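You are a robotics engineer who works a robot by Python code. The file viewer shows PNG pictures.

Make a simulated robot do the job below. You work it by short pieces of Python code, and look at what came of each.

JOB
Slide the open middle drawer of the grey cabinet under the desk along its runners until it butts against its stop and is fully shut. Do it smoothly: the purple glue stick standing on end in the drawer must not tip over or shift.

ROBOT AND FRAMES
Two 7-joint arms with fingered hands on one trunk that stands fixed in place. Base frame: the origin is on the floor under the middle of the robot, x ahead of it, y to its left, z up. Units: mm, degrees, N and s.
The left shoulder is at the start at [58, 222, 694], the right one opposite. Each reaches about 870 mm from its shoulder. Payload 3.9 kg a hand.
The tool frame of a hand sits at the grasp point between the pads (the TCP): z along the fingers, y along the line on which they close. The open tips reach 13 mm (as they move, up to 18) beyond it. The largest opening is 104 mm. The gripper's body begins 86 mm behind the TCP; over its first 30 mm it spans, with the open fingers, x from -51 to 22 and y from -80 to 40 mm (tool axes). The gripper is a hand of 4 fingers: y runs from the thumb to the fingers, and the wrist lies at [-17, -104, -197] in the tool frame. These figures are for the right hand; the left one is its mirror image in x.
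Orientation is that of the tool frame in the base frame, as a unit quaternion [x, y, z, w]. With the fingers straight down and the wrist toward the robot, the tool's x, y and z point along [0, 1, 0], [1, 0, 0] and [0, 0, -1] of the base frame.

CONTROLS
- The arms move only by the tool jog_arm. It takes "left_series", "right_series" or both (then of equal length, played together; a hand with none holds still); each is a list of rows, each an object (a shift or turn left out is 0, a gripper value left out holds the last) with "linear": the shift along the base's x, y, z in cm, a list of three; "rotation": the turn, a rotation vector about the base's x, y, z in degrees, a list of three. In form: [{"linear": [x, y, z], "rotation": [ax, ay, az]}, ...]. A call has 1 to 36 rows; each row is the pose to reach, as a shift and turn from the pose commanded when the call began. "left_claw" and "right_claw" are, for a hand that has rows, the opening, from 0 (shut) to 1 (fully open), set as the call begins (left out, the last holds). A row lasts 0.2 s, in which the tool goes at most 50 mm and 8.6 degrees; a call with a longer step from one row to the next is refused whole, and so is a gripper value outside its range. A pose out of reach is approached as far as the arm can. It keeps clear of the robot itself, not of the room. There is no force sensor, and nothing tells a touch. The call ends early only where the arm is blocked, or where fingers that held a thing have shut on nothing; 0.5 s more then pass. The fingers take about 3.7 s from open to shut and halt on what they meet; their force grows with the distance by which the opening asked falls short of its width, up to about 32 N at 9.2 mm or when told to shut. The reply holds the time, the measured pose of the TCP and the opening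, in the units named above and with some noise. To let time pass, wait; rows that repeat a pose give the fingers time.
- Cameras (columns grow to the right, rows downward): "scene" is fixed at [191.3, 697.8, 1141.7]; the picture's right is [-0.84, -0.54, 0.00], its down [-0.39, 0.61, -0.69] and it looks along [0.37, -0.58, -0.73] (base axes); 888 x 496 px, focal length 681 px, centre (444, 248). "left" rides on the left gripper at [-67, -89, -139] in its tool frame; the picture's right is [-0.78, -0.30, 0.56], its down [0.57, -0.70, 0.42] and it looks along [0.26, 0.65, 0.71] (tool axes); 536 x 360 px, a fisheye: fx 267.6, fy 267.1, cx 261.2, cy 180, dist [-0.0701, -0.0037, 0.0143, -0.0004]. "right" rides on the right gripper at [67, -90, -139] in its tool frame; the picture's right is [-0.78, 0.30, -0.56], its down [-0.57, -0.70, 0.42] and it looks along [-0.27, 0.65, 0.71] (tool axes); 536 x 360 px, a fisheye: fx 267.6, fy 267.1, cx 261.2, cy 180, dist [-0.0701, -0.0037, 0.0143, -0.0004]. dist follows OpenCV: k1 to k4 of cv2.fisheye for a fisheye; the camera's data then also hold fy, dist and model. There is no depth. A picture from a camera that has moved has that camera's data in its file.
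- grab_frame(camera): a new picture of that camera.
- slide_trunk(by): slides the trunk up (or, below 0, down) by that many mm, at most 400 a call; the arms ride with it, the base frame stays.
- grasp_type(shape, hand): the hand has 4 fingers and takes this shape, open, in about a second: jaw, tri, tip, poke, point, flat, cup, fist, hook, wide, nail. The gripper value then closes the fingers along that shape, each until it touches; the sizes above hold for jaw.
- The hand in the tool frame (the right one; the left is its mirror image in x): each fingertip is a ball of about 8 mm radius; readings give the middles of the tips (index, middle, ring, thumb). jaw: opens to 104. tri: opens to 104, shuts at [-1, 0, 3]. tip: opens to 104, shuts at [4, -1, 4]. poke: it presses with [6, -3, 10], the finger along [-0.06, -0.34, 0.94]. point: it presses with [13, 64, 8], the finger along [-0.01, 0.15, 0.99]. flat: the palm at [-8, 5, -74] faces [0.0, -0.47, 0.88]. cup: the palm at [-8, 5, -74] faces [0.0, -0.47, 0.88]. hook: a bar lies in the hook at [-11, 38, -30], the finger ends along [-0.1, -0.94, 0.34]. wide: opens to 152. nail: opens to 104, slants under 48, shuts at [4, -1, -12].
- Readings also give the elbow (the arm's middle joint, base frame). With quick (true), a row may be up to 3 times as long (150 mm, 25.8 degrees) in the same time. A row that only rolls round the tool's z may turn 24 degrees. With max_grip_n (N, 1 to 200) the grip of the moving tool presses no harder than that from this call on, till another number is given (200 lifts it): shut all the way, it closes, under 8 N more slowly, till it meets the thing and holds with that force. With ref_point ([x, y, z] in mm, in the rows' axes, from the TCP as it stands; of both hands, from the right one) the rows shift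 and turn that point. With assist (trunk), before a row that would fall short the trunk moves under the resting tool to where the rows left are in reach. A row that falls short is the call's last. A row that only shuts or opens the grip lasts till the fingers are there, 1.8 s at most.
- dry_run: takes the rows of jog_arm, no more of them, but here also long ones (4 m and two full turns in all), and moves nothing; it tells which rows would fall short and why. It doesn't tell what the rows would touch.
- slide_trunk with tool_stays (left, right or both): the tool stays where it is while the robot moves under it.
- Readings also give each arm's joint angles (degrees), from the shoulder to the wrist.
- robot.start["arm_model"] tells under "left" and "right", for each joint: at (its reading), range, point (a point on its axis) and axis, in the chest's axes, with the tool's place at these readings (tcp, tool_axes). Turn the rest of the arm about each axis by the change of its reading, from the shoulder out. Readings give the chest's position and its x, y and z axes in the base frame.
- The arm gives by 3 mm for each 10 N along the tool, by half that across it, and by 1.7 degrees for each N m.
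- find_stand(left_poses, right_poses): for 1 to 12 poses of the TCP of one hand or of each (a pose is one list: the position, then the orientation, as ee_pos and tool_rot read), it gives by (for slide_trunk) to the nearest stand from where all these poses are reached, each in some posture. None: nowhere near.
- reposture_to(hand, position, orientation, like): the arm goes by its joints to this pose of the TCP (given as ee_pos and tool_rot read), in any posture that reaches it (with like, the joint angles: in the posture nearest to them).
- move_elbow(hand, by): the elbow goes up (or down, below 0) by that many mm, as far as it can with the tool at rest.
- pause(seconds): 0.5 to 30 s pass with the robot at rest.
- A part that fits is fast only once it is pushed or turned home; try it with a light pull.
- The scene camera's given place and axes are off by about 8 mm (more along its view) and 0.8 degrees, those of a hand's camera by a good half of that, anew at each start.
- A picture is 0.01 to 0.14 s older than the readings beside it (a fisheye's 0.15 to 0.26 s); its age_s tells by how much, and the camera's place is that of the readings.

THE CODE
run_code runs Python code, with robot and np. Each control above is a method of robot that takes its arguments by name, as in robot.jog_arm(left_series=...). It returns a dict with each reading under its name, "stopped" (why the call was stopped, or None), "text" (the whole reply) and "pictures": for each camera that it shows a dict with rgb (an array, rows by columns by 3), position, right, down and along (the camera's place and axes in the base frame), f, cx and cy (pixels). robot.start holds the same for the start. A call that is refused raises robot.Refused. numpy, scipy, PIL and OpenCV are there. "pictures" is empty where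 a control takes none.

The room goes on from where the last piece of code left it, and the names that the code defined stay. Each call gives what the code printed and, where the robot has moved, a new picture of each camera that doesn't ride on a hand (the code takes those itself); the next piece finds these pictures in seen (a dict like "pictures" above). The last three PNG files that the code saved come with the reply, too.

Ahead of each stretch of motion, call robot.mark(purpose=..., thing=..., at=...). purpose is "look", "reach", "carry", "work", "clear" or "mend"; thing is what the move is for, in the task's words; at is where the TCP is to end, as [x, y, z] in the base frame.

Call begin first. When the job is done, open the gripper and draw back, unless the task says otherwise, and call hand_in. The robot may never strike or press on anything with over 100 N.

Request:
begin()

```text
The code runs in /workdir/runs/start0.
clock: 0.0
left_ee_pos: [371.4, 454.7, 563.2]
left_tool_rot: [0.707, 0.707, 0.0, 0.0]
left_gripper_width: 103.5
left_shape: jaw
left_fingertips: [[-12.4, 58.7, 3.7], [10.9, 60.5, 4.3], [35.4, 60.4, 0.5], [0.0, -60.6, 0.3]]
left_joint angles: [-34.2, 58.2, 53.4, 139.5, 76.2, -83.4, 15.2]
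left_elbow: [-39.7, 475.2, 583.6]
right_ee_pos: [597.7, 27.0, 576.7]
right_tool_rot: [0.707, 0.707, 0.0, 0.0]
right_gripper_width: 103.7
right_shape: jaw
right_fingertips: [[12.1, 59.0, 3.5], [-12.0, 59.8, 3.9], [-35.1, 58.3, 0.2], [-0.4, -60.1, 0.9]]
right_joint angles: [86.6, 41.1, -61.3, 87.7, -119.6, 84.8, -117.5]
right_elbow: [365.1, -308.9, 734.4]
trunk travel left (down, up): [-144.0, 796.0]
chest position: [0.0, 1.4, 690.3]
chest axes: [[1.0, 0.0004, -0.0001], [-0.0004, 1.0, -0.0001], [0.0001, 0.0001, 1.0]]
at 0 s; pictures: scene
```

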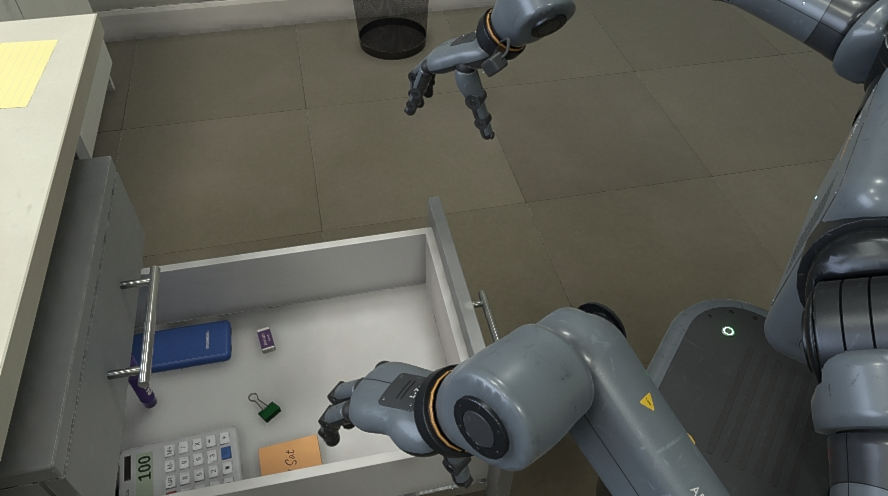

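```python
from PIL import Image
import cv2
print(robot.start.keys())
P={}
for c in ['scene','left','right']:
    r=robot.grab_frame(camera=c)
    p=r['pictures'][c]; P[c]=p
    print(c,{k:v for k,v in p.items() if k!='rgb'})
    im=Image.fromarray(p['rgb']); im=im.resize((im.width*2,im.height*2),Image.LANCZOS); im.save(c+'.png')
print(robot.start['arm_model'])
```

```text
dict_keys(['stopped', 'text', 'clock', 'left_ee_pos', 'left_tool_rot', 'left_gripper_width', 'left_shape', 'left_fingertips', 'left_joint angles', 'left_elbow', 'right_ee_pos', 'right_tool_rot', 'right_gripper_width', 'right_shape', 'right_fingertips', 'right_joint angles', 'right_elbow', 'trunk travel left (down, up)', 'chest position', 'chest axes', 'pictures', 'arm_model'])
scene {'position': array([ 191.3,  697.8, 1141.7]), 'right': array([-0.8398, -0.5429,  0.    ]), 'down': array([-0.3943,  0.61  , -0.6873]), 'along': array([ 0.3732, -0.5772, -0.7263]), 'f': 681.4, 'cx': 444.0, 'cy': 248.0, 'age_s': 0.021}
left {'position': array([282.3, 388.1, 701.2]), 'right': array([-0.297 , -0.7756, -0.5569]), 'down': array([-0.7012,  0.5731, -0.4241]), 'along': array([ 0.6481,  0.2646, -0.7141]), 'f': 267.6, 'cx': 261.2, 'cy': 180.0, 'fy': 267.1, 'dist': array([-0.0701, -0.0037,  0.0143, -0.0004]), 'model': 'fisheye', 'age_s': 0.213}
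right {'position': array([506.6,  92.1, 717. ]), 'right': array([ 0.2968, -0.7754,  0.5574]), 'down': array([-0.7011, -0.5732, -0.4242]), 'along': array([ 0.6484, -0.2649, -0.7137]), 'f': 267.6, 'cx': 261.2, 'cy': 180.0, 'fy': 267.1, 'dist': array([-0.0701, -0.0037,  0.0143, -0.0004]), 'model': 'fisheye', 'age_s': 0.181}
{'left': {'at': [-34.16, 58.22, 53.41, 139.5, 76.25, -83.4, 15.23], 'range': [[-66.0, 170.0], [-23.0, 147.0], [-147.0, 147.0], [2.0, 144.0], [-164.0, 164.0], [-115.0, 115.0], [-172.0, 172.0]], 'point': [[69.9, 153.4, 0.1], [58.4, 221.9, 3.5], [21.6, 292.3, -31.4], [-40.6, 473.0, -104.6], [60.1, 472.6, -53.2], [266.5, 471.6, 68.9], [299.6, 471.5, 25.0]], 'axis': [[0.0, -0.9553, -0.2957], [0.8275, 0.166, -0.5363], [0.4235, -0.8117, 0.4022], [0.4447, -0.2006, -0.8729], [-0.8346, 0.2609, -0.4851], [-0.21, -0.9649, -0.1576], [-0.6018, 0.0006, 0.7986]], 'slides': [False, False, False, False, False, False, False], 'tcp': [370.9, 454.6, -127.6], 'tool_axes': [[0.0002, 1.0, -0.0005], [1.0, -0.0002, 0.0], [0.0, -0.0005, -1.0]]}, 'right': {'at': [86.58, 41.11, -61.27, 87.65, -119.56, 84.78, -117.47], 'range': [[-66.0, 170.0], [-23.0, 147.0], [-147.0, 147.0], [2.0, 144.0], [-164.0, 164.0], [-115.0, 115.0], [-172.0, 172.0]], 'point': [[69.9, -153.6, 0.1], [90.4, -217.4, 18.5], [169.6, -252.4, 24.4], [365.7, -307.3, 44.1], [438.3, -224.0, 68.1], [492.1, 9.2, 82.5], [525.2, 9.3, 38.6]], 'axis': [[0.0, -0.9554, 0.2954], [-0.0596, -0.2949, -0.9537], [0.9124, -0.4036, 0.0677], [-0.1423, -0.1578, 0.9772], [0.4207, 0.884, 0.204], [-0.7092, 0.4607, -0.5337], [0.6017, 0.001, -0.7987]], 'slides': [False, False, False, False, False, False, False], 'tcp': [596.5, 26.2, -114.0], 'tool_axes': [[-0.0011, 1.0, 0.0004], [1.0, 0.0011, -0.0001], [-0.0001, 0.0004, -1.0]]}}
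at 0 s; pictures: scene.png, left.png, right.png
```

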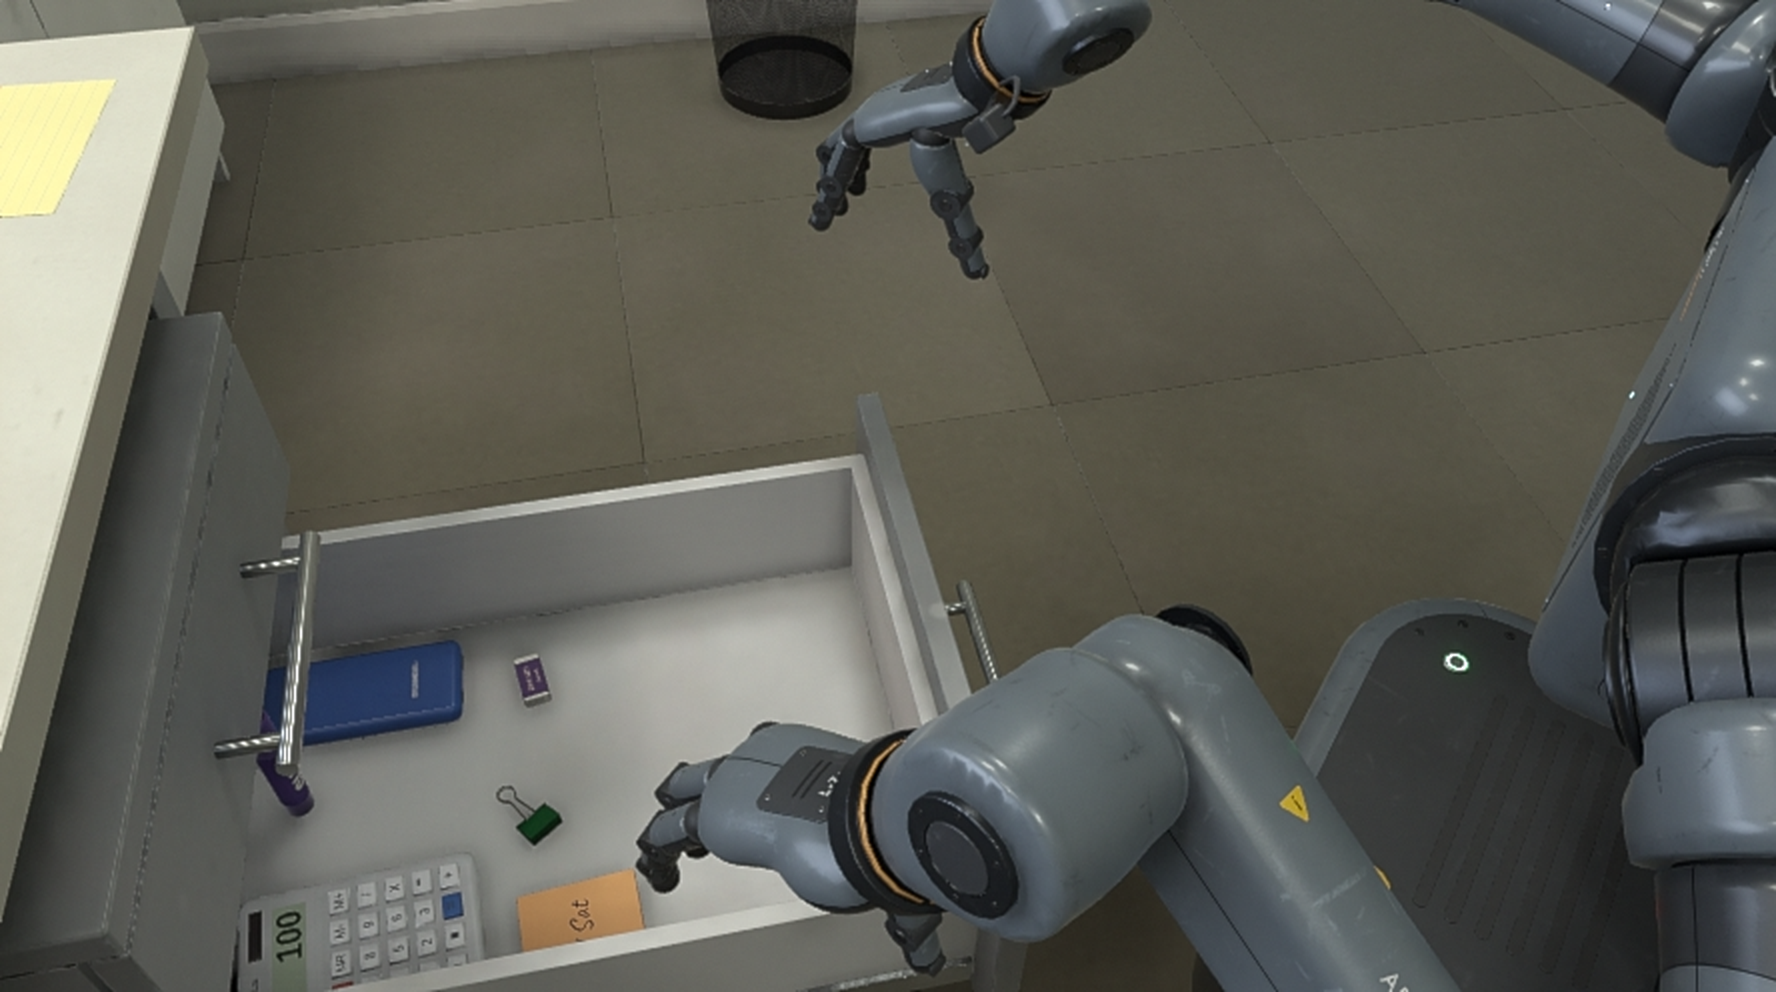

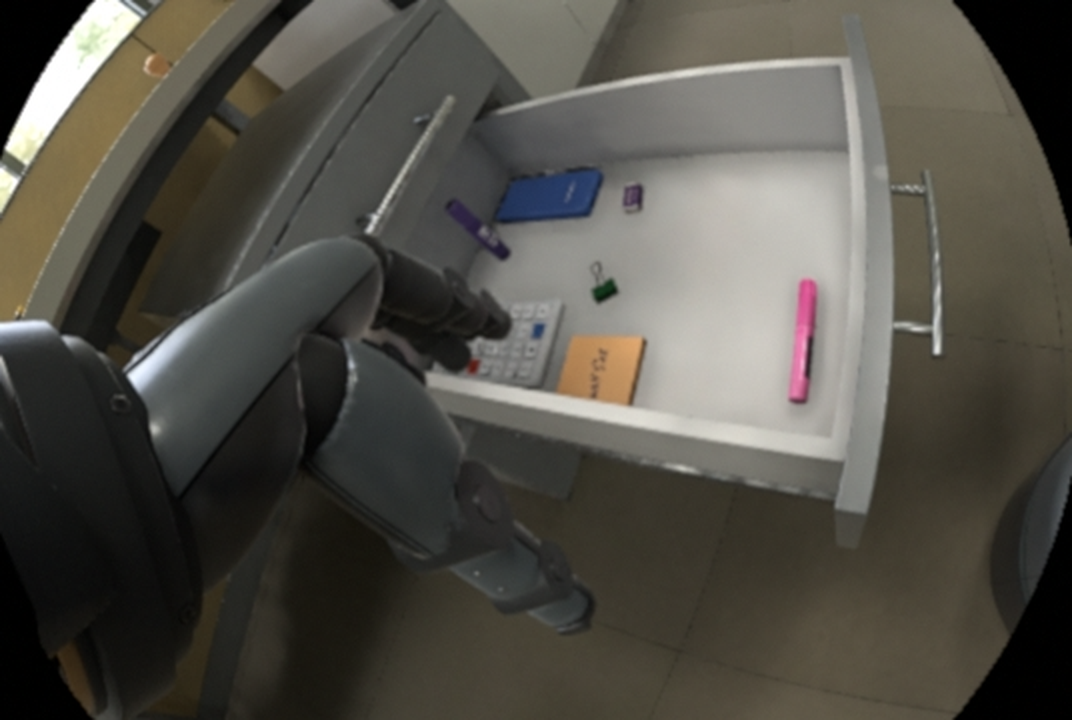

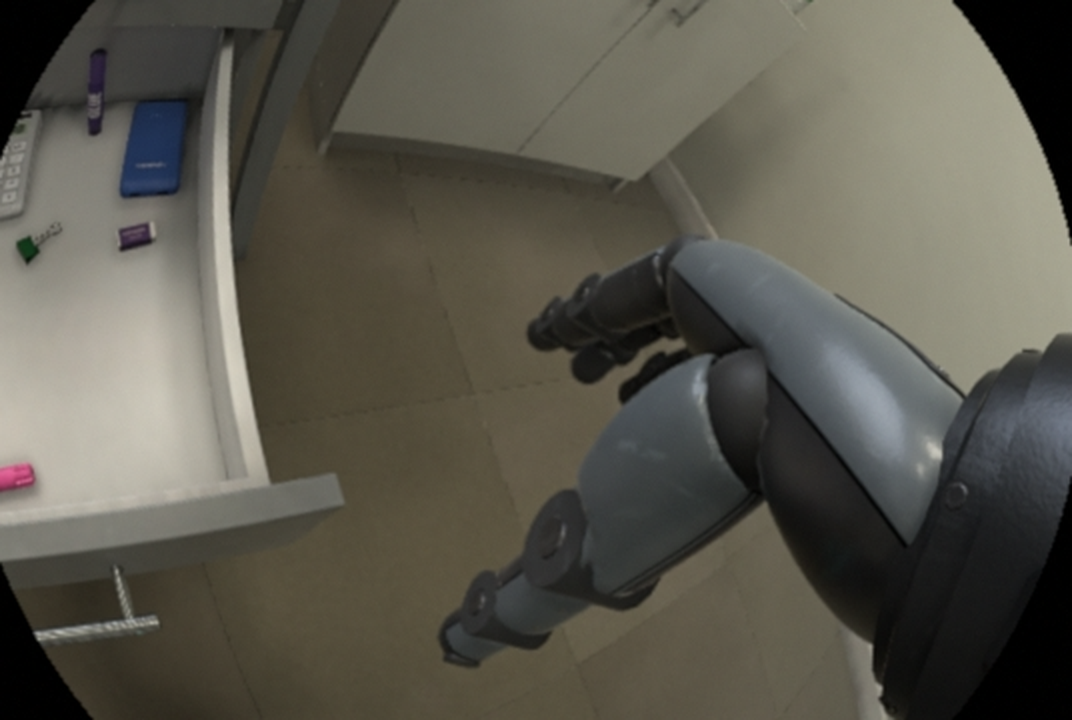

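```python
def ray(p,u,v):
    if p.get('model')=='fisheye':
        K=np.array([[p['f'],0,p['cx']],[0,p['fy'],p['cy']],[0,0,1]])
        x,y=cv2.fisheye.undistortPoints(np.array([[[u,v]]],float),K,np.array(p['dist']))[0,0]
    else:
        x=(u-p['cx'])/p['f']; y=(v-p['cy'])/p['f']
    d=x*np.array(p['right'])+y*np.array(p['down'])+np.array(p['along'])
    return np.array(p['position'],float),d/np.linalg.norm(d)
def proj(p,X):
    X=np.array(X,float)-p['position']
    c=np.array([X@p['right'],X@p['down'],X@p['along']])
    if p.get('model')=='fisheye':
        r=np.hypot(c[0],c[1]); th=np.arctan2(r,c[2]); k=p['dist']
        td=th*(1+k[0]*th**2+k[1]*th**4+k[2]*th**6+k[3]*th**8)
        return np.array([p['cx']+p['f']*td*c[0]/r,p['cy']+p['fy']*td*c[1]/r])
    return np.array([p['cx']+p['f']*c[0]/c[2],p['cy']+p['f']*c[1]/c[2]])
def tri(obs):
    A=np.zeros((3,3));b=np.zeros(3);R=[]
    for p,u,v in obs:
        o,d=ray(p,u,v);M=np.eye(3)-np.outer(d,d);A+=M;b+=M@o;R.append((o,d,M))
    X=np.linalg.solve(A,b)
    return X,[round(float(np.linalg.norm(M@(X-o))),1) for o,d,M in R]
def onz(p,u,v,z):
    o,d=ray(p,u,v);return o+d*(z-o[2])/d[2]
def crop(p,box,s,name,step=10):
    from PIL import ImageDraw
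    im=Image.fromarray(p['rgb']).crop(box); im=im.resize((im.width*s,im.height*s),Image.BICUBIC)
    d=ImageDraw.Draw(im)
    for x in range((box[0]//step+1)*step,box[2],step):
        X=(x-box[0]+.5)*s; d.line([X,0,X,6],fill='yellow'); d.text((X-8,8),str(x),fill='yellow')
    for y in range((box[1]//step+1)*step,box[3],step):
        Y=(y-box[1]+.5)*s; d.line([0,Y,6,Y],fill='yellow'); d.text((8,Y-5),str(y),fill='yellow')
    im.save(name)
h=lambda u,v:((u-.5)/2,(v-.5)/2)
S,L,Rr=P['scene'],P['left'],P['right']
pts={
'front top far inner':[(S,*h(858,396)),(L,*h(843,17)),(Rr,*h(336,474))],
'front top far outer':[(S,*h(877,393)),(L,*h(858,15)),(Rr,*h(344,505))],
'handle far end':[(S,*h(963,582)),(L,*h(926,171)),(Rr,*h(158,623))],
'handle far post':[(S,*h(970,607)),(L,*h(929,190)),(Rr,*h(129,626))],
'glue base':[(S,*h(302,806)),(L,*h(504,254)),(Rr,*h(95,130))],
'eraser':[(S,*h(532,679)),(L,*h(632,197)),(Rr,*h(136,235))],
'clip':[(S,*h(539,822)),(L,*h(604,290)),(Rr,*h(27,248))],
'top handle far end':[(S,*h(311,533)),(L,*h(451,98))],
'top handle far post base':[(S,*h(243,570)),(L,*h(417,121))],
'glue top':[(L,*h(452,205)),(Rr,*h(98,53))],
}
for k,o in pts.items():
    X,e=tri(o);print(k,X.round(1),e)
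crop(S,(400,180,560,360),6,'a.png');crop(L,(390,0,500,290),4,'b.png');crop(S,(20,130,220,496),3,'c.png',20)
```

```text
front top far inner [617.7  68.  444.5] [7.5, 3.2, 10.5]
front top far outer [605.4  57.5 446.6] [8.8, 3.4, 12.2]
handle far end [486.3 121.2 368.2] [10.4, 4.6, 14.8]
handle far post [471.3 136.8 366.9] [10.2, 4.1, 14.3]
glue base [792.5 502.3 307.9] [7.3, 4.9, 11.5]
eraser [729.5 338.8 312.2] [8.1, 3.7, 11.5]
clip [641.6 423.6 312.8] [9.4, 3.5, 12.5]
top handle far end [798.  418.9 512.3] [0.7, 0.7]
top handle far post base [808.1 461.8 513.3] [0.4, 0.4]
glue top [779.  495.6 416.4] [4.7, 4.7]
at 0 s; pictures: a.png, b.png, c.png
```

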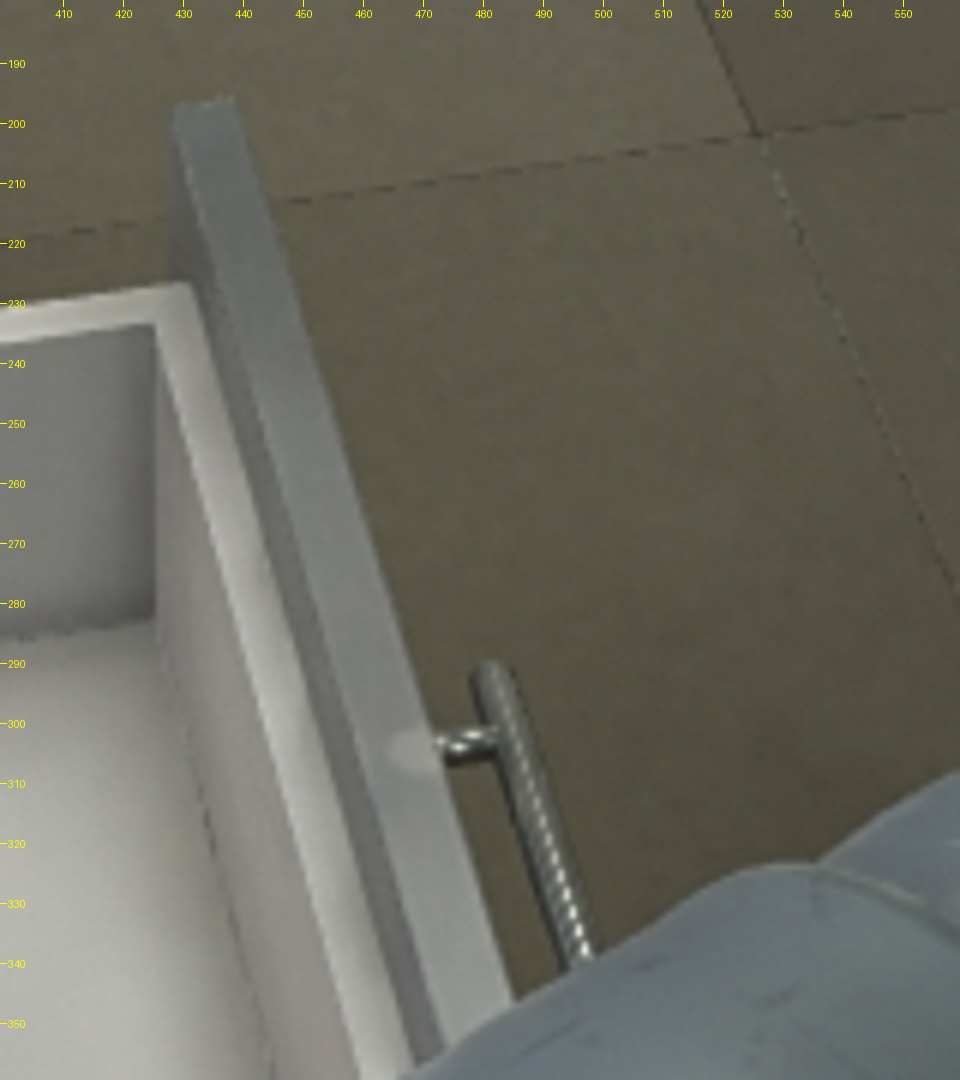

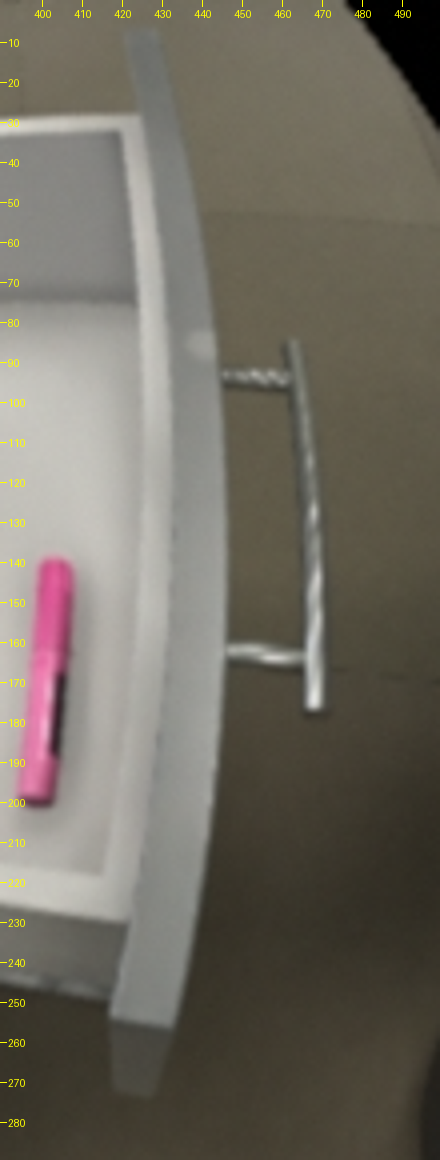

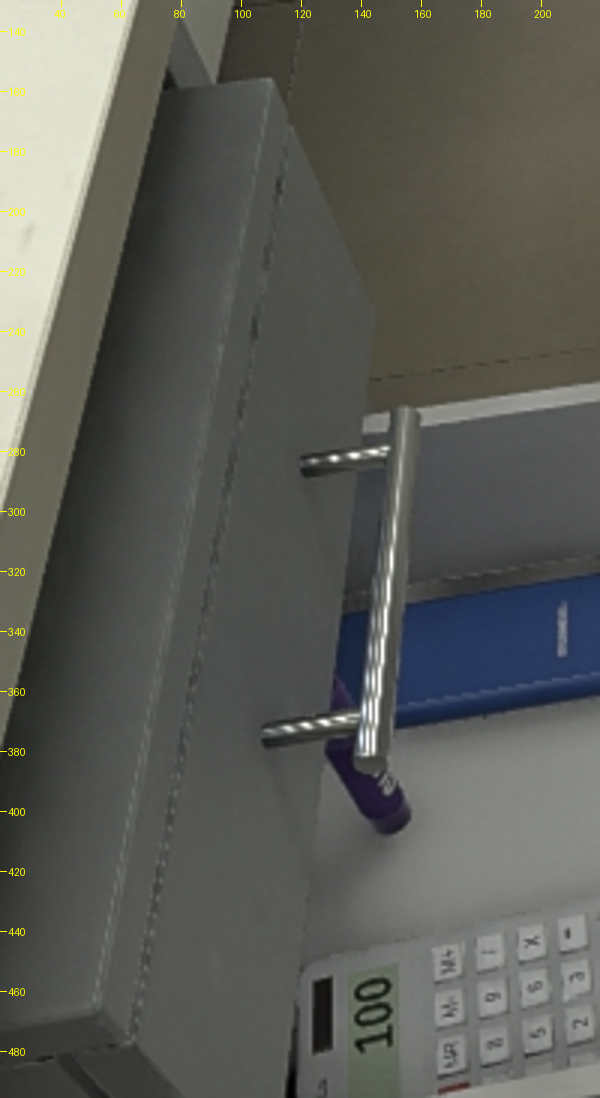

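```python
from scipy.spatial.transform import Rotation as Rot
st=robot.start
def avg(c,n=8):
    ps=[robot.grab_frame(camera=c)['pictures'][c] for i in range(n)]
    p=dict(ps[0]); p['rgb']=np.mean([q['rgb'].astype(float) for q in ps],0).astype(np.uint8)
    for k in ['position','right','down','along']: p[k]=np.mean([q[k] for q in ps],0)
    return p
S,L,Rr=avg('scene',4),avg('left',4),avg('right',4)
def tips(r,hand):
    R=Rot.from_quat(r[hand+'_tool_rot']);return R.apply(np.array(r[hand+'_fingertips']))+np.array(r[hand+'_ee_pos'])
for hand,c in [('left',L),('right',Rr)]:
    for t in tips(st,hand): print(hand,t.round(1),proj(S,t).round(1),proj(c,t).round(1))
crop(S,(390,70,510,150),8,'a1.png');crop(S,(300,400,490,496),5,'a2.png')
crop(L,(200,130,320,330),5,'b1.png');crop(Rr,(210,140,330,340),5,'b2.png')
def cat(ns,name,vert=False):
    ims=[Image.open(n) for n in ns]
    W=max(i.width for i in ims) if vert else sum(i.width for i in ims); H=sum(i.height for i in ims) if vert else max(i.height for i in ims)
    o=Image.new('RGB',(W,H));x=0
    for i in ims:
        o.paste(i,(0,x) if vert else (x,0)); x+=i.height if vert else i.width
    o.save(name)
cat(['a1.png','a2.png'],'a.png',True);cat(['b1.png','b2.png'],'b.png')
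crop(Rr,(0,0,190,340),4,'c.png')
```

```text
left [430.1 442.3 559.5] [380.1 403.1] [252.3 164.3]
left [431.9 465.6 558.9] [364.  420.7] [230.5 179.8]
left [431.8 490.1 562.7] [347.5 438.8] [206.5 194.6]
left [310.8 454.7 562.9] [479.6 475.8] [291.  315.1]
right [656.7  39.1 573.2] [420.6 110.9] [268.1 162.7]
right [657.5  15.  572.8] [429.5 102.6] [290.3 179.5]
right [656.   -8.1 576.5] [439.2  93.1] [312.7 194.4]
right [537.6  26.6 575.8] [498.  132.7] [228.8 310.7]
at 0 s; pictures: a.png, b.png, c.png
```

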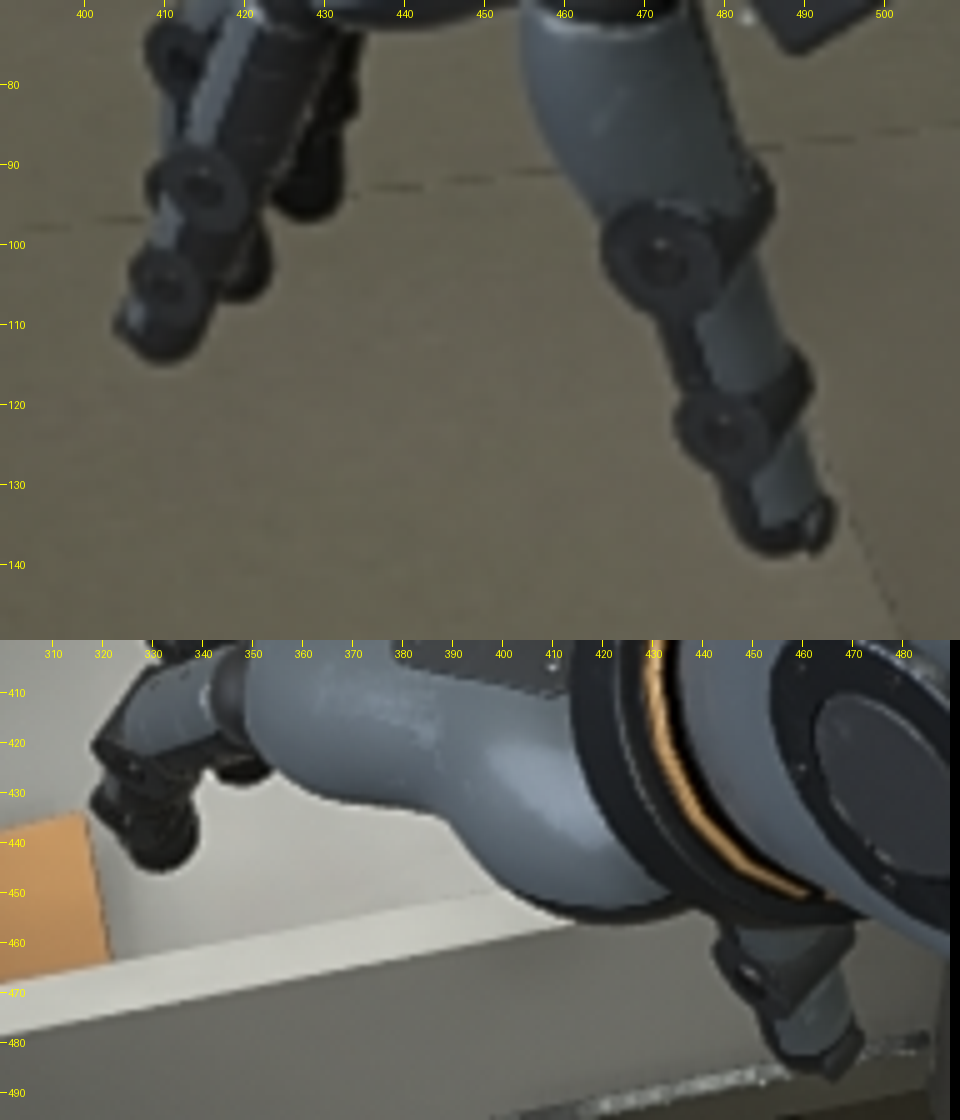

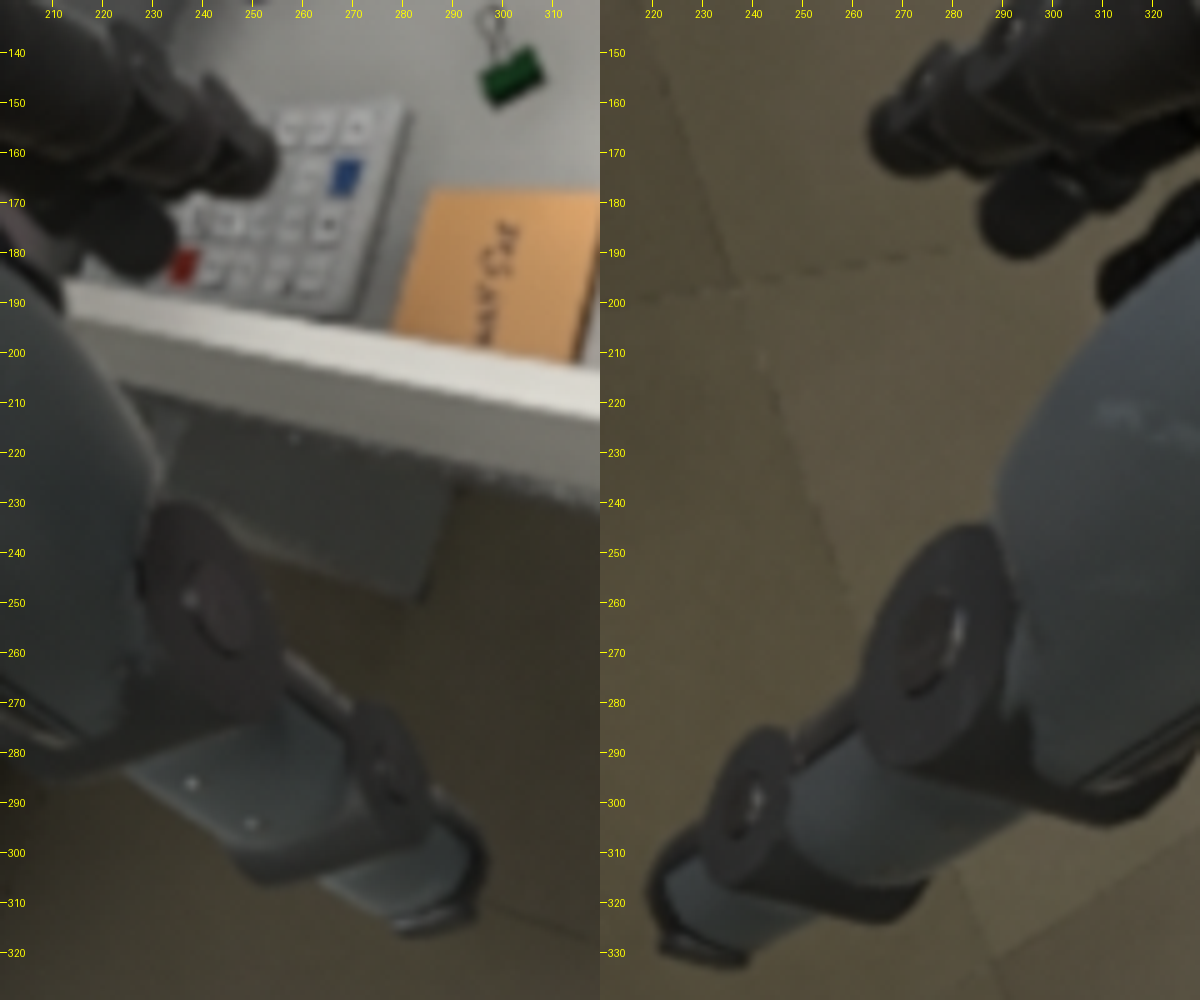

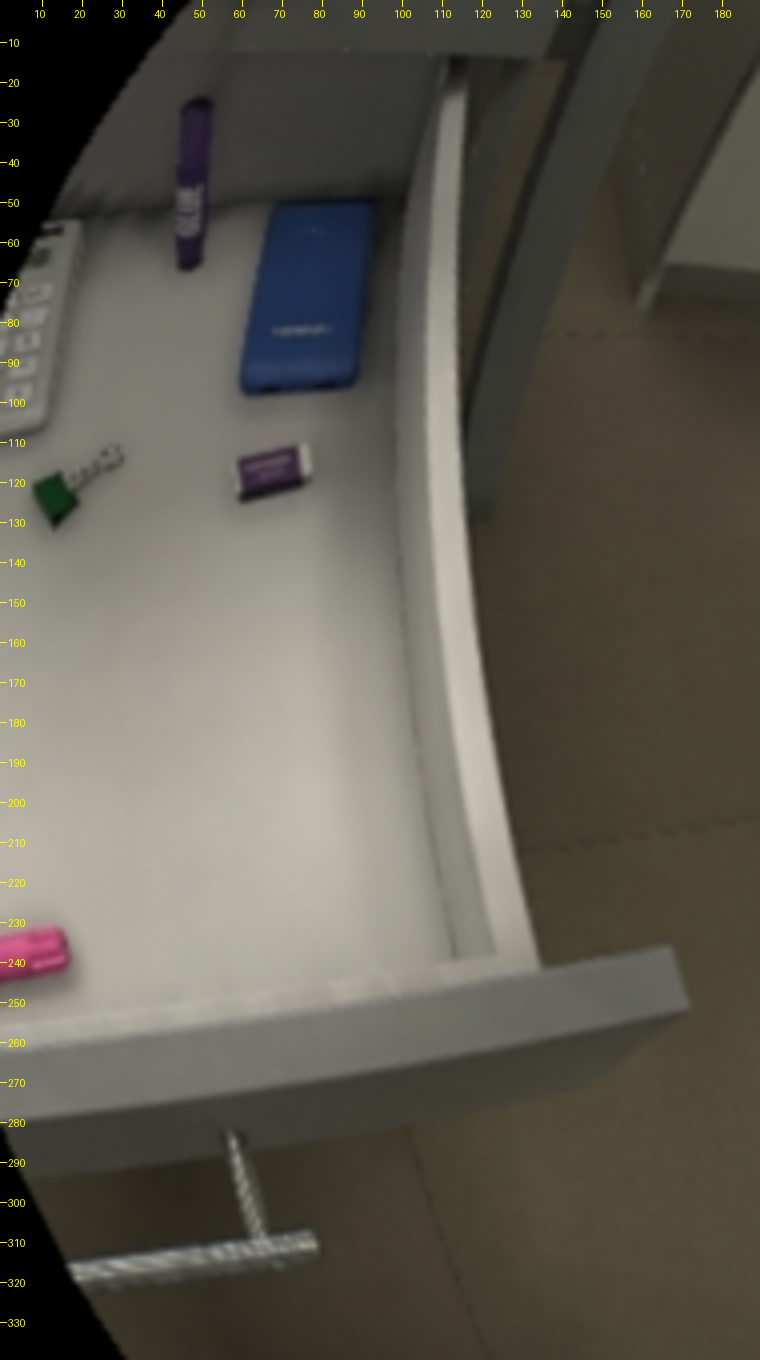

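```python
from scipy.optimize import least_squares
def corr(p,c):
    B=np.array([p['right'],p['down'],p['along']]).T
    B2=B@Rot.from_rotvec(np.radians(c[3:])).as_matrix()
    q=dict(p);q['position']=np.array(p['position'])+B@c[:3];q['right'],q['down'],q['along']=B2.T
    return q
views={'S':(S,0),'L':(L,1),'R':(Rr,2)}
init=dict(th=41,uF=495,t=18,vc=-143,w=205,zT=445,zB=290,so=40,hl=75,hp=56,zH=368,D=430,dz=155,bw=180,zb=420,bt=12,zf=305)
tl,tr=tips(st,'left'),tips(st,'right')
known=[('S',tr[0],410,109.5),('S',tr[1],418.7,102),('S',tr[2],427.7,92),('S',tr[3],486.3,133.3),('S',tl[2],331,437.5),('S',tl[1],347.7,420),('S',tl[3],461,477.5),
('L',tl[0],246.5,160.5),('L',tl[1],226.5,176.5),('L',tl[3],284.5,302.5),('R',tr[0],272,166),('R',tr[1],294,182.5),('R',tr[2],318,196.5),('R',tr[3],231.5,317)]
M=[('uF+t,vc-w,zT',[('S',428,196.7),('L',421.3,7.5),('R',167.3,236)]),
('uF,vc-w,zT',[('S',438.3,195.7),('L',428.5,6.8),('R',172,251.7)]),
('uF+t,vc+w,zT',[('L',416.5,254)]),('uF,vc+w,zT',[('L',433,256.5)]),
('uF,vc+w,zB',[('L',427.5,274)]),('uF,vc-w,zB',[('R',147,272)]),
('uF-so,vc-hl,zH',[('S',481,291.5),('L',462.5,84.7),('R',78.7,310.7)]),
('uF-so,vc+hl,zH',[('L',468,177)]),
('uF-so,vc-hp,zH',[('S',484.7,302.7),('L',464,94),('R',64.7,312.5)]),
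('uF-so,vc+hp,zH',[('L',468,164)]),
('uF,vc-hp,zH',[('R',58,283.5)]),
('uF+D-so,vc-hl,zH+dz',[('S',155,267),('L',225,49)]),
('uF+D-so,vc+hl,zH+dz',[('S',143.3,384)]),
('uF+D,vc-hp,zH+dz',[('S',120.7,285),('L',207.5,60)]),
('uF+D,vc+hp,zH+dz',[('S',107.5,375)]),
('uF+D,vc-w,zT+dz',[('S',117,172)]),('uF+D,vc+w,zT+dz',[('S',64.5,477)]),
('uF+D,vc-w,zB+dz',[('S',144.5,236),('R',136,13.5)]),
('uF+t,vc-bw,zb',[('S',431,226.5),('L',424.5,28),('R',134.5,241.5)]),
('uF+t+bt,vc-bw+bt,zb',[('S',425.5,233.5),('L',419.5,32),('R',123.5,238)]),
('uF+t+bt,vc+bw-bt,zb',[('L',415,218.3)]),
('uF+t+bt,vc-bw+bt,zf',[('S',425.5,282)]),
('e1,vc-bw,zb',[('S',160,264.5)]),('e2,vc-bw,zb',[('R',116,25)]),('e3,vc+bw,zb',[('S',300,478.5)]),('e4,vc+bw,zb',[('L',213,193)]),('e5,vc+bw,zb',[('L',319,213.5)]),('e6,vc-bw,zb',[('R',116.3,130)]),
]
for i in range(1,7): init['e%d'%i]=800
free=[[('S',*h(532,679)),('L',*h(632,197)),('R',67.7,117)],[('S',*h(539,822)),('L',302,145),('R',13,123.5)],[('S',150.5,402),('L',*h(504,254)),('R',47,64.5)],[('S',207,339),('L',*h(569,193)),('R',75,82)],[('S',*h(452,905)),('L',269,165)],[('S',316.3,434),('L',*h(646,337))]]
def fit():
    names=list(init)
    f0=[tri([(views[c][0],u,v) for c,u,v in o])[0] for o in free]
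    x0=np.r_[np.zeros(18),[init[n] for n in names],np.ravel(f0)]
    def res(x,show=False):
        C=x[:18].reshape(3,6);V={k:corr(p,C[i]) for k,(p,i) in views.items()}
        d=dict(zip(names,x[18:18+len(names)]));F=x[18+len(names):].reshape(-1,3)
        Rz=Rot.from_euler('z',d['th'],degrees=True).as_matrix();r=[]
        for c,X,u,v in known:
            e=proj(V[c],X)-[u,v];r+=list(e/(1 if c[0]=='S' else 2))
            if show:print('k',c,e.round(1))
        for ex,o in M:
            X=Rz@np.array(eval(ex,{},d))
            for c,u,v in o:
                e=proj(V[c],X)-[u,v];r+=list(e/.7)
                if show:print(ex,c,e.round(1))
        for X,o in zip(F,free):
            for c,u,v in o:
                e=proj(V[c],X)-[u,v];r+=list(e/1.)
                if show:print('f',X.round(),c,e.round(1))
        r+=list((C/np.array([[8,8,12,.8,.8,.8],[4,4,6,.5,.5,.5],[4,4,6,.5,.5,.5]])).ravel())
        return np.array(r)
    s=least_squares(res,x0,loss='soft_l1')
    res(s.x,True)
    sd=np.sqrt(np.diag(np.linalg.inv(s.jac.T@s.jac)))
    print(s.x[:18].reshape(3,6).round(2))
    d=dict(zip(names,s.x[18:]));print({n:(round(d[n],1),round(e,1)) for n,e in zip(names,sd[18:])})
    return s.x[:18].reshape(3,6),d
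C,G=fit()
```

```text
k S [-0.4  0.7]
k S [0. 0.]
k S [0.8 0.6]
k S [0.1 0. ]
k S [0.  0.8]
k S [0.  0.4]
k S [ 0.4 -1.2]
k L [0.5 0.2]
k L [-0.2 -1. ]
k L [-1.8 -0.3]
k R [ 0.2 -1.1]
k R [ 0.8 -0.7]
k R [-0.7  0.4]
k R [2.2 0. ]
uF+t,vc-w,zT S [-0.8  1.9]
uF+t,vc-w,zT L [-1.3  0.5]
uF+t,vc-w,zT R [-0.2  0.1]
uF,vc-w,zT S [0.7 1.3]
uF,vc-w,zT L [0.4 1. ]
uF,vc-w,zT R [0.1 1. ]
uF+t,vc+w,zT L [-0.2  0.9]
uF,vc+w,zT L [0.2 1.2]
uF,vc+w,zB L [ 0.2 -2.1]
uF,vc-w,zB R [ 1.7 -2.9]
uF-so,vc-hl,zH S [ 0.2 -1.3]
uF-so,vc-hl,zH L [-0.3  0. ]
uF-so,vc-hl,zH R [-0.4 -0.6]
uF-so,vc+hl,zH L [ 0.5 -0.2]
uF-so,vc-hp,zH S [-0.1 -2.1]
uF-so,vc-hp,zH L [-0.4 -0.6]
uF-so,vc-hp,zH R [-0.1 -0.3]
uF-so,vc+hp,zH L [ 0.7 -0.6]
uF,vc-hp,zH R [-1.9 -1.7]
uF+D-so,vc-hl,zH+dz S [0.2 1.1]
uF+D-so,vc-hl,zH+dz L [-0.4 -0. ]
uF+D-so,vc+hl,zH+dz S [0.7 1.1]
uF+D,vc-hp,zH+dz S [-0.2  0.2]
uF+D,vc-hp,zH+dz L [0.3 0.1]
uF+D,vc+hp,zH+dz S [0.5 0.4]
uF+D,vc-w,zT+dz S [ -5.5 -15.2]
uF+D,vc+w,zT+dz S [-9.  -8.9]
uF+D,vc-w,zB+dz S [ 1.  -1.1]
uF+D,vc-w,zB+dz R [-0.8  1.2]
uF+t,vc-bw,zb S [ 0.3 -0.1]
uF+t,vc-bw,zb L [0.3 0.5]
uF+t,vc-bw,zb R [1.4 5.3]
uF+t+bt,vc-bw+bt,zb S [-0.5 -0.4]
uF+t+bt,vc-bw+bt,zb L [-0.1 -0. ]
uF+t+bt,vc-bw+bt,zb R [0.  0.1]
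uF+t+bt,vc+bw-bt,zb L [0.1 0. ]
uF+t+bt,vc-bw+bt,zf S [-0.3  0. ]
e1,vc-bw,zb S [-0.  -0.1]
e2,vc-bw,zb R [0. 0.]
e3,vc+bw,zb S [0.  0.1]
e4,vc+bw,zb L [ 0.1 -0.4]
e5,vc+bw,zb L [ 0.  -0.3]
e6,vc-bw,zb R [-0.6  0. ]
f [718. 334. 314.] S [-0.1 -0.1]
f [718. 334. 314.] L [-0.   0.1]
f [718. 334. 314.] R [-0.1  0.1]
f [632. 418. 312.] S [0.2 0.1]
f [632. 418. 312.] L [-0.3 -0.1]
f [632. 418. 312.] R [ 0.2 -0. ]
f [781. 497. 307.] S [-0.  -0.2]
f [781. 497. 307.] L [0.  0.5]
f [781. 497. 307.] R [ 0.  -0.1]
f [782. 385. 323.] S [0.1 0.6]
f [782. 385. 323.] L [ 0.2 -0.8]
f [782. 385. 323.] R [ 0.1 -0.2]
f [634. 496. 319.] S [-0.  -0.1]
f [634. 496. 319.] L [0.  0.1]
f [557. 409. 310.] S [0. 0.]
f [557. 409. 310.] L [-0. -0.]
[[  5.87  -7.44  -4.19  -0.49   0.72  -0.7 ]
 [  1.92   0.96 -11.53  -0.69   0.75  -0.04]
 [ -2.43  -2.41   4.08  -0.12  -0.2    0.15]]
{'th': (np.float64(45.1), np.float64(0.2)), 'uF': (np.float64(459.3), np.float64(1.4)), 't': (np.float64(18.1), np.float64(0.7)), 'vc': (np.float64(-171.2), np.float64(1.9)), 'w': (np.float64(209.4), np.float64(1.1)), 'zT': (np.float64(451.0), np.float64(2.8)), 'zB': (np.float64(310.0), np.float64(4.4)), 'so': (np.float64(38.5), np.float64(0.6)), 'hl': (np.float64(84.4), np.float64(0.7)), 'hp': (np.float64(64.2), np.float64(0.6)), 'zH': (np.float64(370.7), np.float64(2.9)), 'D': (np.float64(421.7), np.float64(1.9)), 'dz': (np.float64(143.6), np.float64(2.2)), 'bw': (np.float64(178.0), np.float64(0.8)), 'zb': (np.float64(422.9), np.float64(2.5)), 'bt': (np.float64(11.9), np.float64(0.5)), 'zf': (np.float64(310.1), np.float64(3.7)), 'e1': (np.float64(868.0), np.float64(2.8)), 'e2': (np.float64(885.8), np.float64(4.9)), 'e3': (np.float64(697.1), np.float64(1.3)), 'e4': (np.float64(804.3), np.float64(3.6)), 'e5': (np.float64(608.0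), np.float64(1.8)), 'e6': (np.float64(630.5), np.float64(2.2))}
at 0 s; pictures: none, as the robot has not moved
```

```python
M2=[]
for ex,o in M:
    if ex=='uF+t,vc-bw,zb': o=o[:2]
    ex=ex.replace('zT+dz','zT2').replace('zB+dz','zT+3').replace('zH+dz','zH2')
    M2.append((ex,o))
M=M2;init.pop('dz');init.update(zT2=590,zH2=515)
C,G=fit()
from PIL import ImageDraw
def W(u,v,z): return Rot.from_euler('z',G['th'],degrees=True).apply([u,v,z])
def toC(X): return Rot.from_euler('z',-G['th'],degrees=True).apply(X)
def overlay(p,name,s=2,shift=0,gam=.7):
    im=Image.fromarray((255*(p['rgb']/255.)**gam).astype(np.uint8));im=im.resize((im.width*s,im.height*s),Image.BICUBIC);d=ImageDraw.Draw(im);g=G
    def ln(a,b,c):
        for t in np.linspace(0,1,25):
            q=(proj(p,W(*(np.array(a)*(1-t)+np.array(b)*t)))+.5)*s;d.ellipse([q[0]-1,q[1]-1,q[0]+.5,q[1]+.5],fill=c)
    for u,z0,z1,zh,c in [(g['uF']+shift,g['zB'],g['zT'],g['zH'],'red'),(g['uF']+g['D'],g['zT']+3,g['zT2'],g['zH2'],'lime')]:
        a,b=g['vc']-g['w'],g['vc']+g['w']
        ln((u,a,z0),(u,b,z0),c);ln((u,a,z1),(u,b,z1),c);ln((u,a,z0),(u,a,z1),c);ln((u,b,z0),(u,b,z1),c)
        ln((u-g['so'],g['vc']-g['hl'],zh),(u-g['so'],g['vc']+g['hl'],zh),c)
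    im.save(name)
overlay(corr(S,C[0]),'a.png');overlay(corr(L,C[1]),'b.png',3);overlay(corr(Rr,C[2]),'c.png')
```

```text
k S [-0.6  1.1]
k S [-0.2  0.4]
k S [0.6 1. ]
k S [-0.  -0.1]
k S [-0.2  0.5]
k S [-0.2  0.1]
k S [ 0.7 -1.8]
k L [0.8 0.7]
k L [ 0.1 -0.5]
k L [-2.   0.4]
k R [ 0.2 -0.9]
k R [ 1.  -0.6]
k R [-0.2  0.4]
k R [2.  0.9]
uF+t,vc-w,zT S [-0.5  0.8]
uF+t,vc-w,zT L [-1.3 -0.7]
uF+t,vc-w,zT R [0.1 0. ]
uF,vc-w,zT S [0.5 0.3]
uF,vc-w,zT L [ 0.  -0.2]
uF,vc-w,zT R [0.2 0.4]
uF+t,vc+w,zT L [ 0.2 -0.3]
uF,vc+w,zT L [ 0.1 -0.1]
uF,vc+w,zB L [-0.2 -0.4]
uF,vc-w,zB R [-0.6 -0.5]
uF-so,vc-hl,zH S [ 0.2 -0.3]
uF-so,vc-hl,zH L [-0.1  0.9]
uF-so,vc-hl,zH R [ 0.1 -0.4]
uF-so,vc+hl,zH L [0.5 0.5]
uF-so,vc-hp,zH S [-0.1 -1. ]
uF-so,vc-hp,zH L [-0.3  0.3]
uF-so,vc-hp,zH R [ 0.4 -0.1]
uF-so,vc+hp,zH L [0.7 0.1]
uF,vc-hp,zH R [-1.4 -1.4]
uF+D-so,vc-hl,zH2 S [-0.1  0.7]
uF+D-so,vc-hl,zH2 L [-0.2  0. ]
uF+D-so,vc+hl,zH2 S [-0.1  0.2]
uF+D,vc-hp,zH2 S [-0.5 -0.1]
uF+D,vc-hp,zH2 L [0.5 0.2]
uF+D,vc+hp,zH2 S [-0.2 -0.4]
uF+D,vc-w,zT2 S [ 0.4 -0.7]
uF+D,vc+w,zT2 S [0.  0.5]
uF+D,vc-w,zT+3 S [ 0.6 -1.6]
uF+D,vc-w,zT+3 R [-0.7  0.5]
uF+t,vc-bw,zb S [ 0.5 -0.3]
uF+t,vc-bw,zb L [0.6 0.2]
uF+t+bt,vc-bw+bt,zb S [-0.6 -0.4]
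uF+t+bt,vc-bw+bt,zb L [-0.1 -0.1]
uF+t+bt,vc-bw+bt,zb R [0.  0.3]
uF+t+bt,vc+bw-bt,zb L [-0.  -0.2]
uF+t+bt,vc-bw+bt,zf S [ 0. -0.]
e1,vc-bw,zb S [0.1 0.4]
e2,vc-bw,zb R [0.3 0. ]
e3,vc+bw,zb S [0. 0.]
e4,vc+bw,zb L [ 0. -0.]
e5,vc+bw,zb L [-0.   0.1]
e6,vc-bw,zb R [-0.2  0. ]
f [717. 334. 319.] S [-0.  -0.1]
f [717. 334. 319.] L [-0.1  0. ]
f [717. 334. 319.] R [-0.   0.1]
f [631. 419. 317.] S [0.2 0.1]
f [631. 419. 317.] L [-0.6 -0.1]
f [631. 419. 317.] R [0.2 0.3]
f [780. 496. 313.] S [-0.  -0.3]
f [780. 496. 313.] L [-0.2  0.5]
f [780. 496. 313.] R [0.  0.1]
f [781. 386. 328.] S [0.1 0.6]
f [781. 386. 328.] L [ 0.1 -0.9]
f [781. 386. 328.] R [ 0.1 -0.2]
f [634. 496. 322.] S [-0.  -0.1]
f [634. 496. 322.] L [0.  0.2]
f [558. 409. 313.] S [0. 0.]
f [558. 409. 313.] L [-0. -0.]
[[ 8.570e+00 -2.290e+00 -2.190e+00 -1.500e-01  5.300e-01 -4.600e-01]
 [ 2.770e+00  1.630e+00 -1.112e+01 -4.100e-01  4.700e-01 -7.000e-02]
 [-9.400e-01 -2.220e+00  4.830e+00  1.000e-02 -6.200e-01  4.900e-01]]
{'th': (np.float64(45.0), np.float64(0.1)), 'uF': (np.float64(460.8), np.float64(1.0)), 't': (np.float64(17.3), np.float64(0.6)), 'vc': (np.float64(-170.3), np.float64(1.7)), 'w': (np.float64(208.1), np.float64(0.8)), 'zT': (np.float64(455.7), np.float64(2.2)), 'zB': (np.float64(286.0), np.float64(8.8)), 'so': (np.float64(38.4), np.float64(0.5)), 'hl': (np.float64(84.1), np.float64(0.6)), 'hp': (np.float64(64.0), np.float64(0.6)), 'zH': (np.float64(370.2), np.float64(2.5)), 'D': (np.float64(419.9), np.float64(1.7)), 'bw': (np.float64(177.9), np.float64(0.8)), 'zb': (np.float64(424.9), np.float64(2.2)), 'bt': (np.float64(12.4), np.float64(0.5)), 'zf': (np.float64(313.5), np.float64(3.4)), 'e1': (np.float64(868.0), np.float64(2.4)), 'e2': (np.float64(888.5), np.float64(4.3)), 'e3': (np.float64(697.1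), np.float64(1.2)), 'e4': (np.float64(804.3), np.float64(3.3)), 'e5': (np.float64(608.1), np.float64(1.6)), 'e6': (np.float64(631.5), np.float64(1.9)), 'zT2': (np.float64(573.8), np.float64(2.1)), 'zH2': (np.float64(516.7), np.float64(1.9))}
at 0 s; pictures: a.png, b.png, c.png
```

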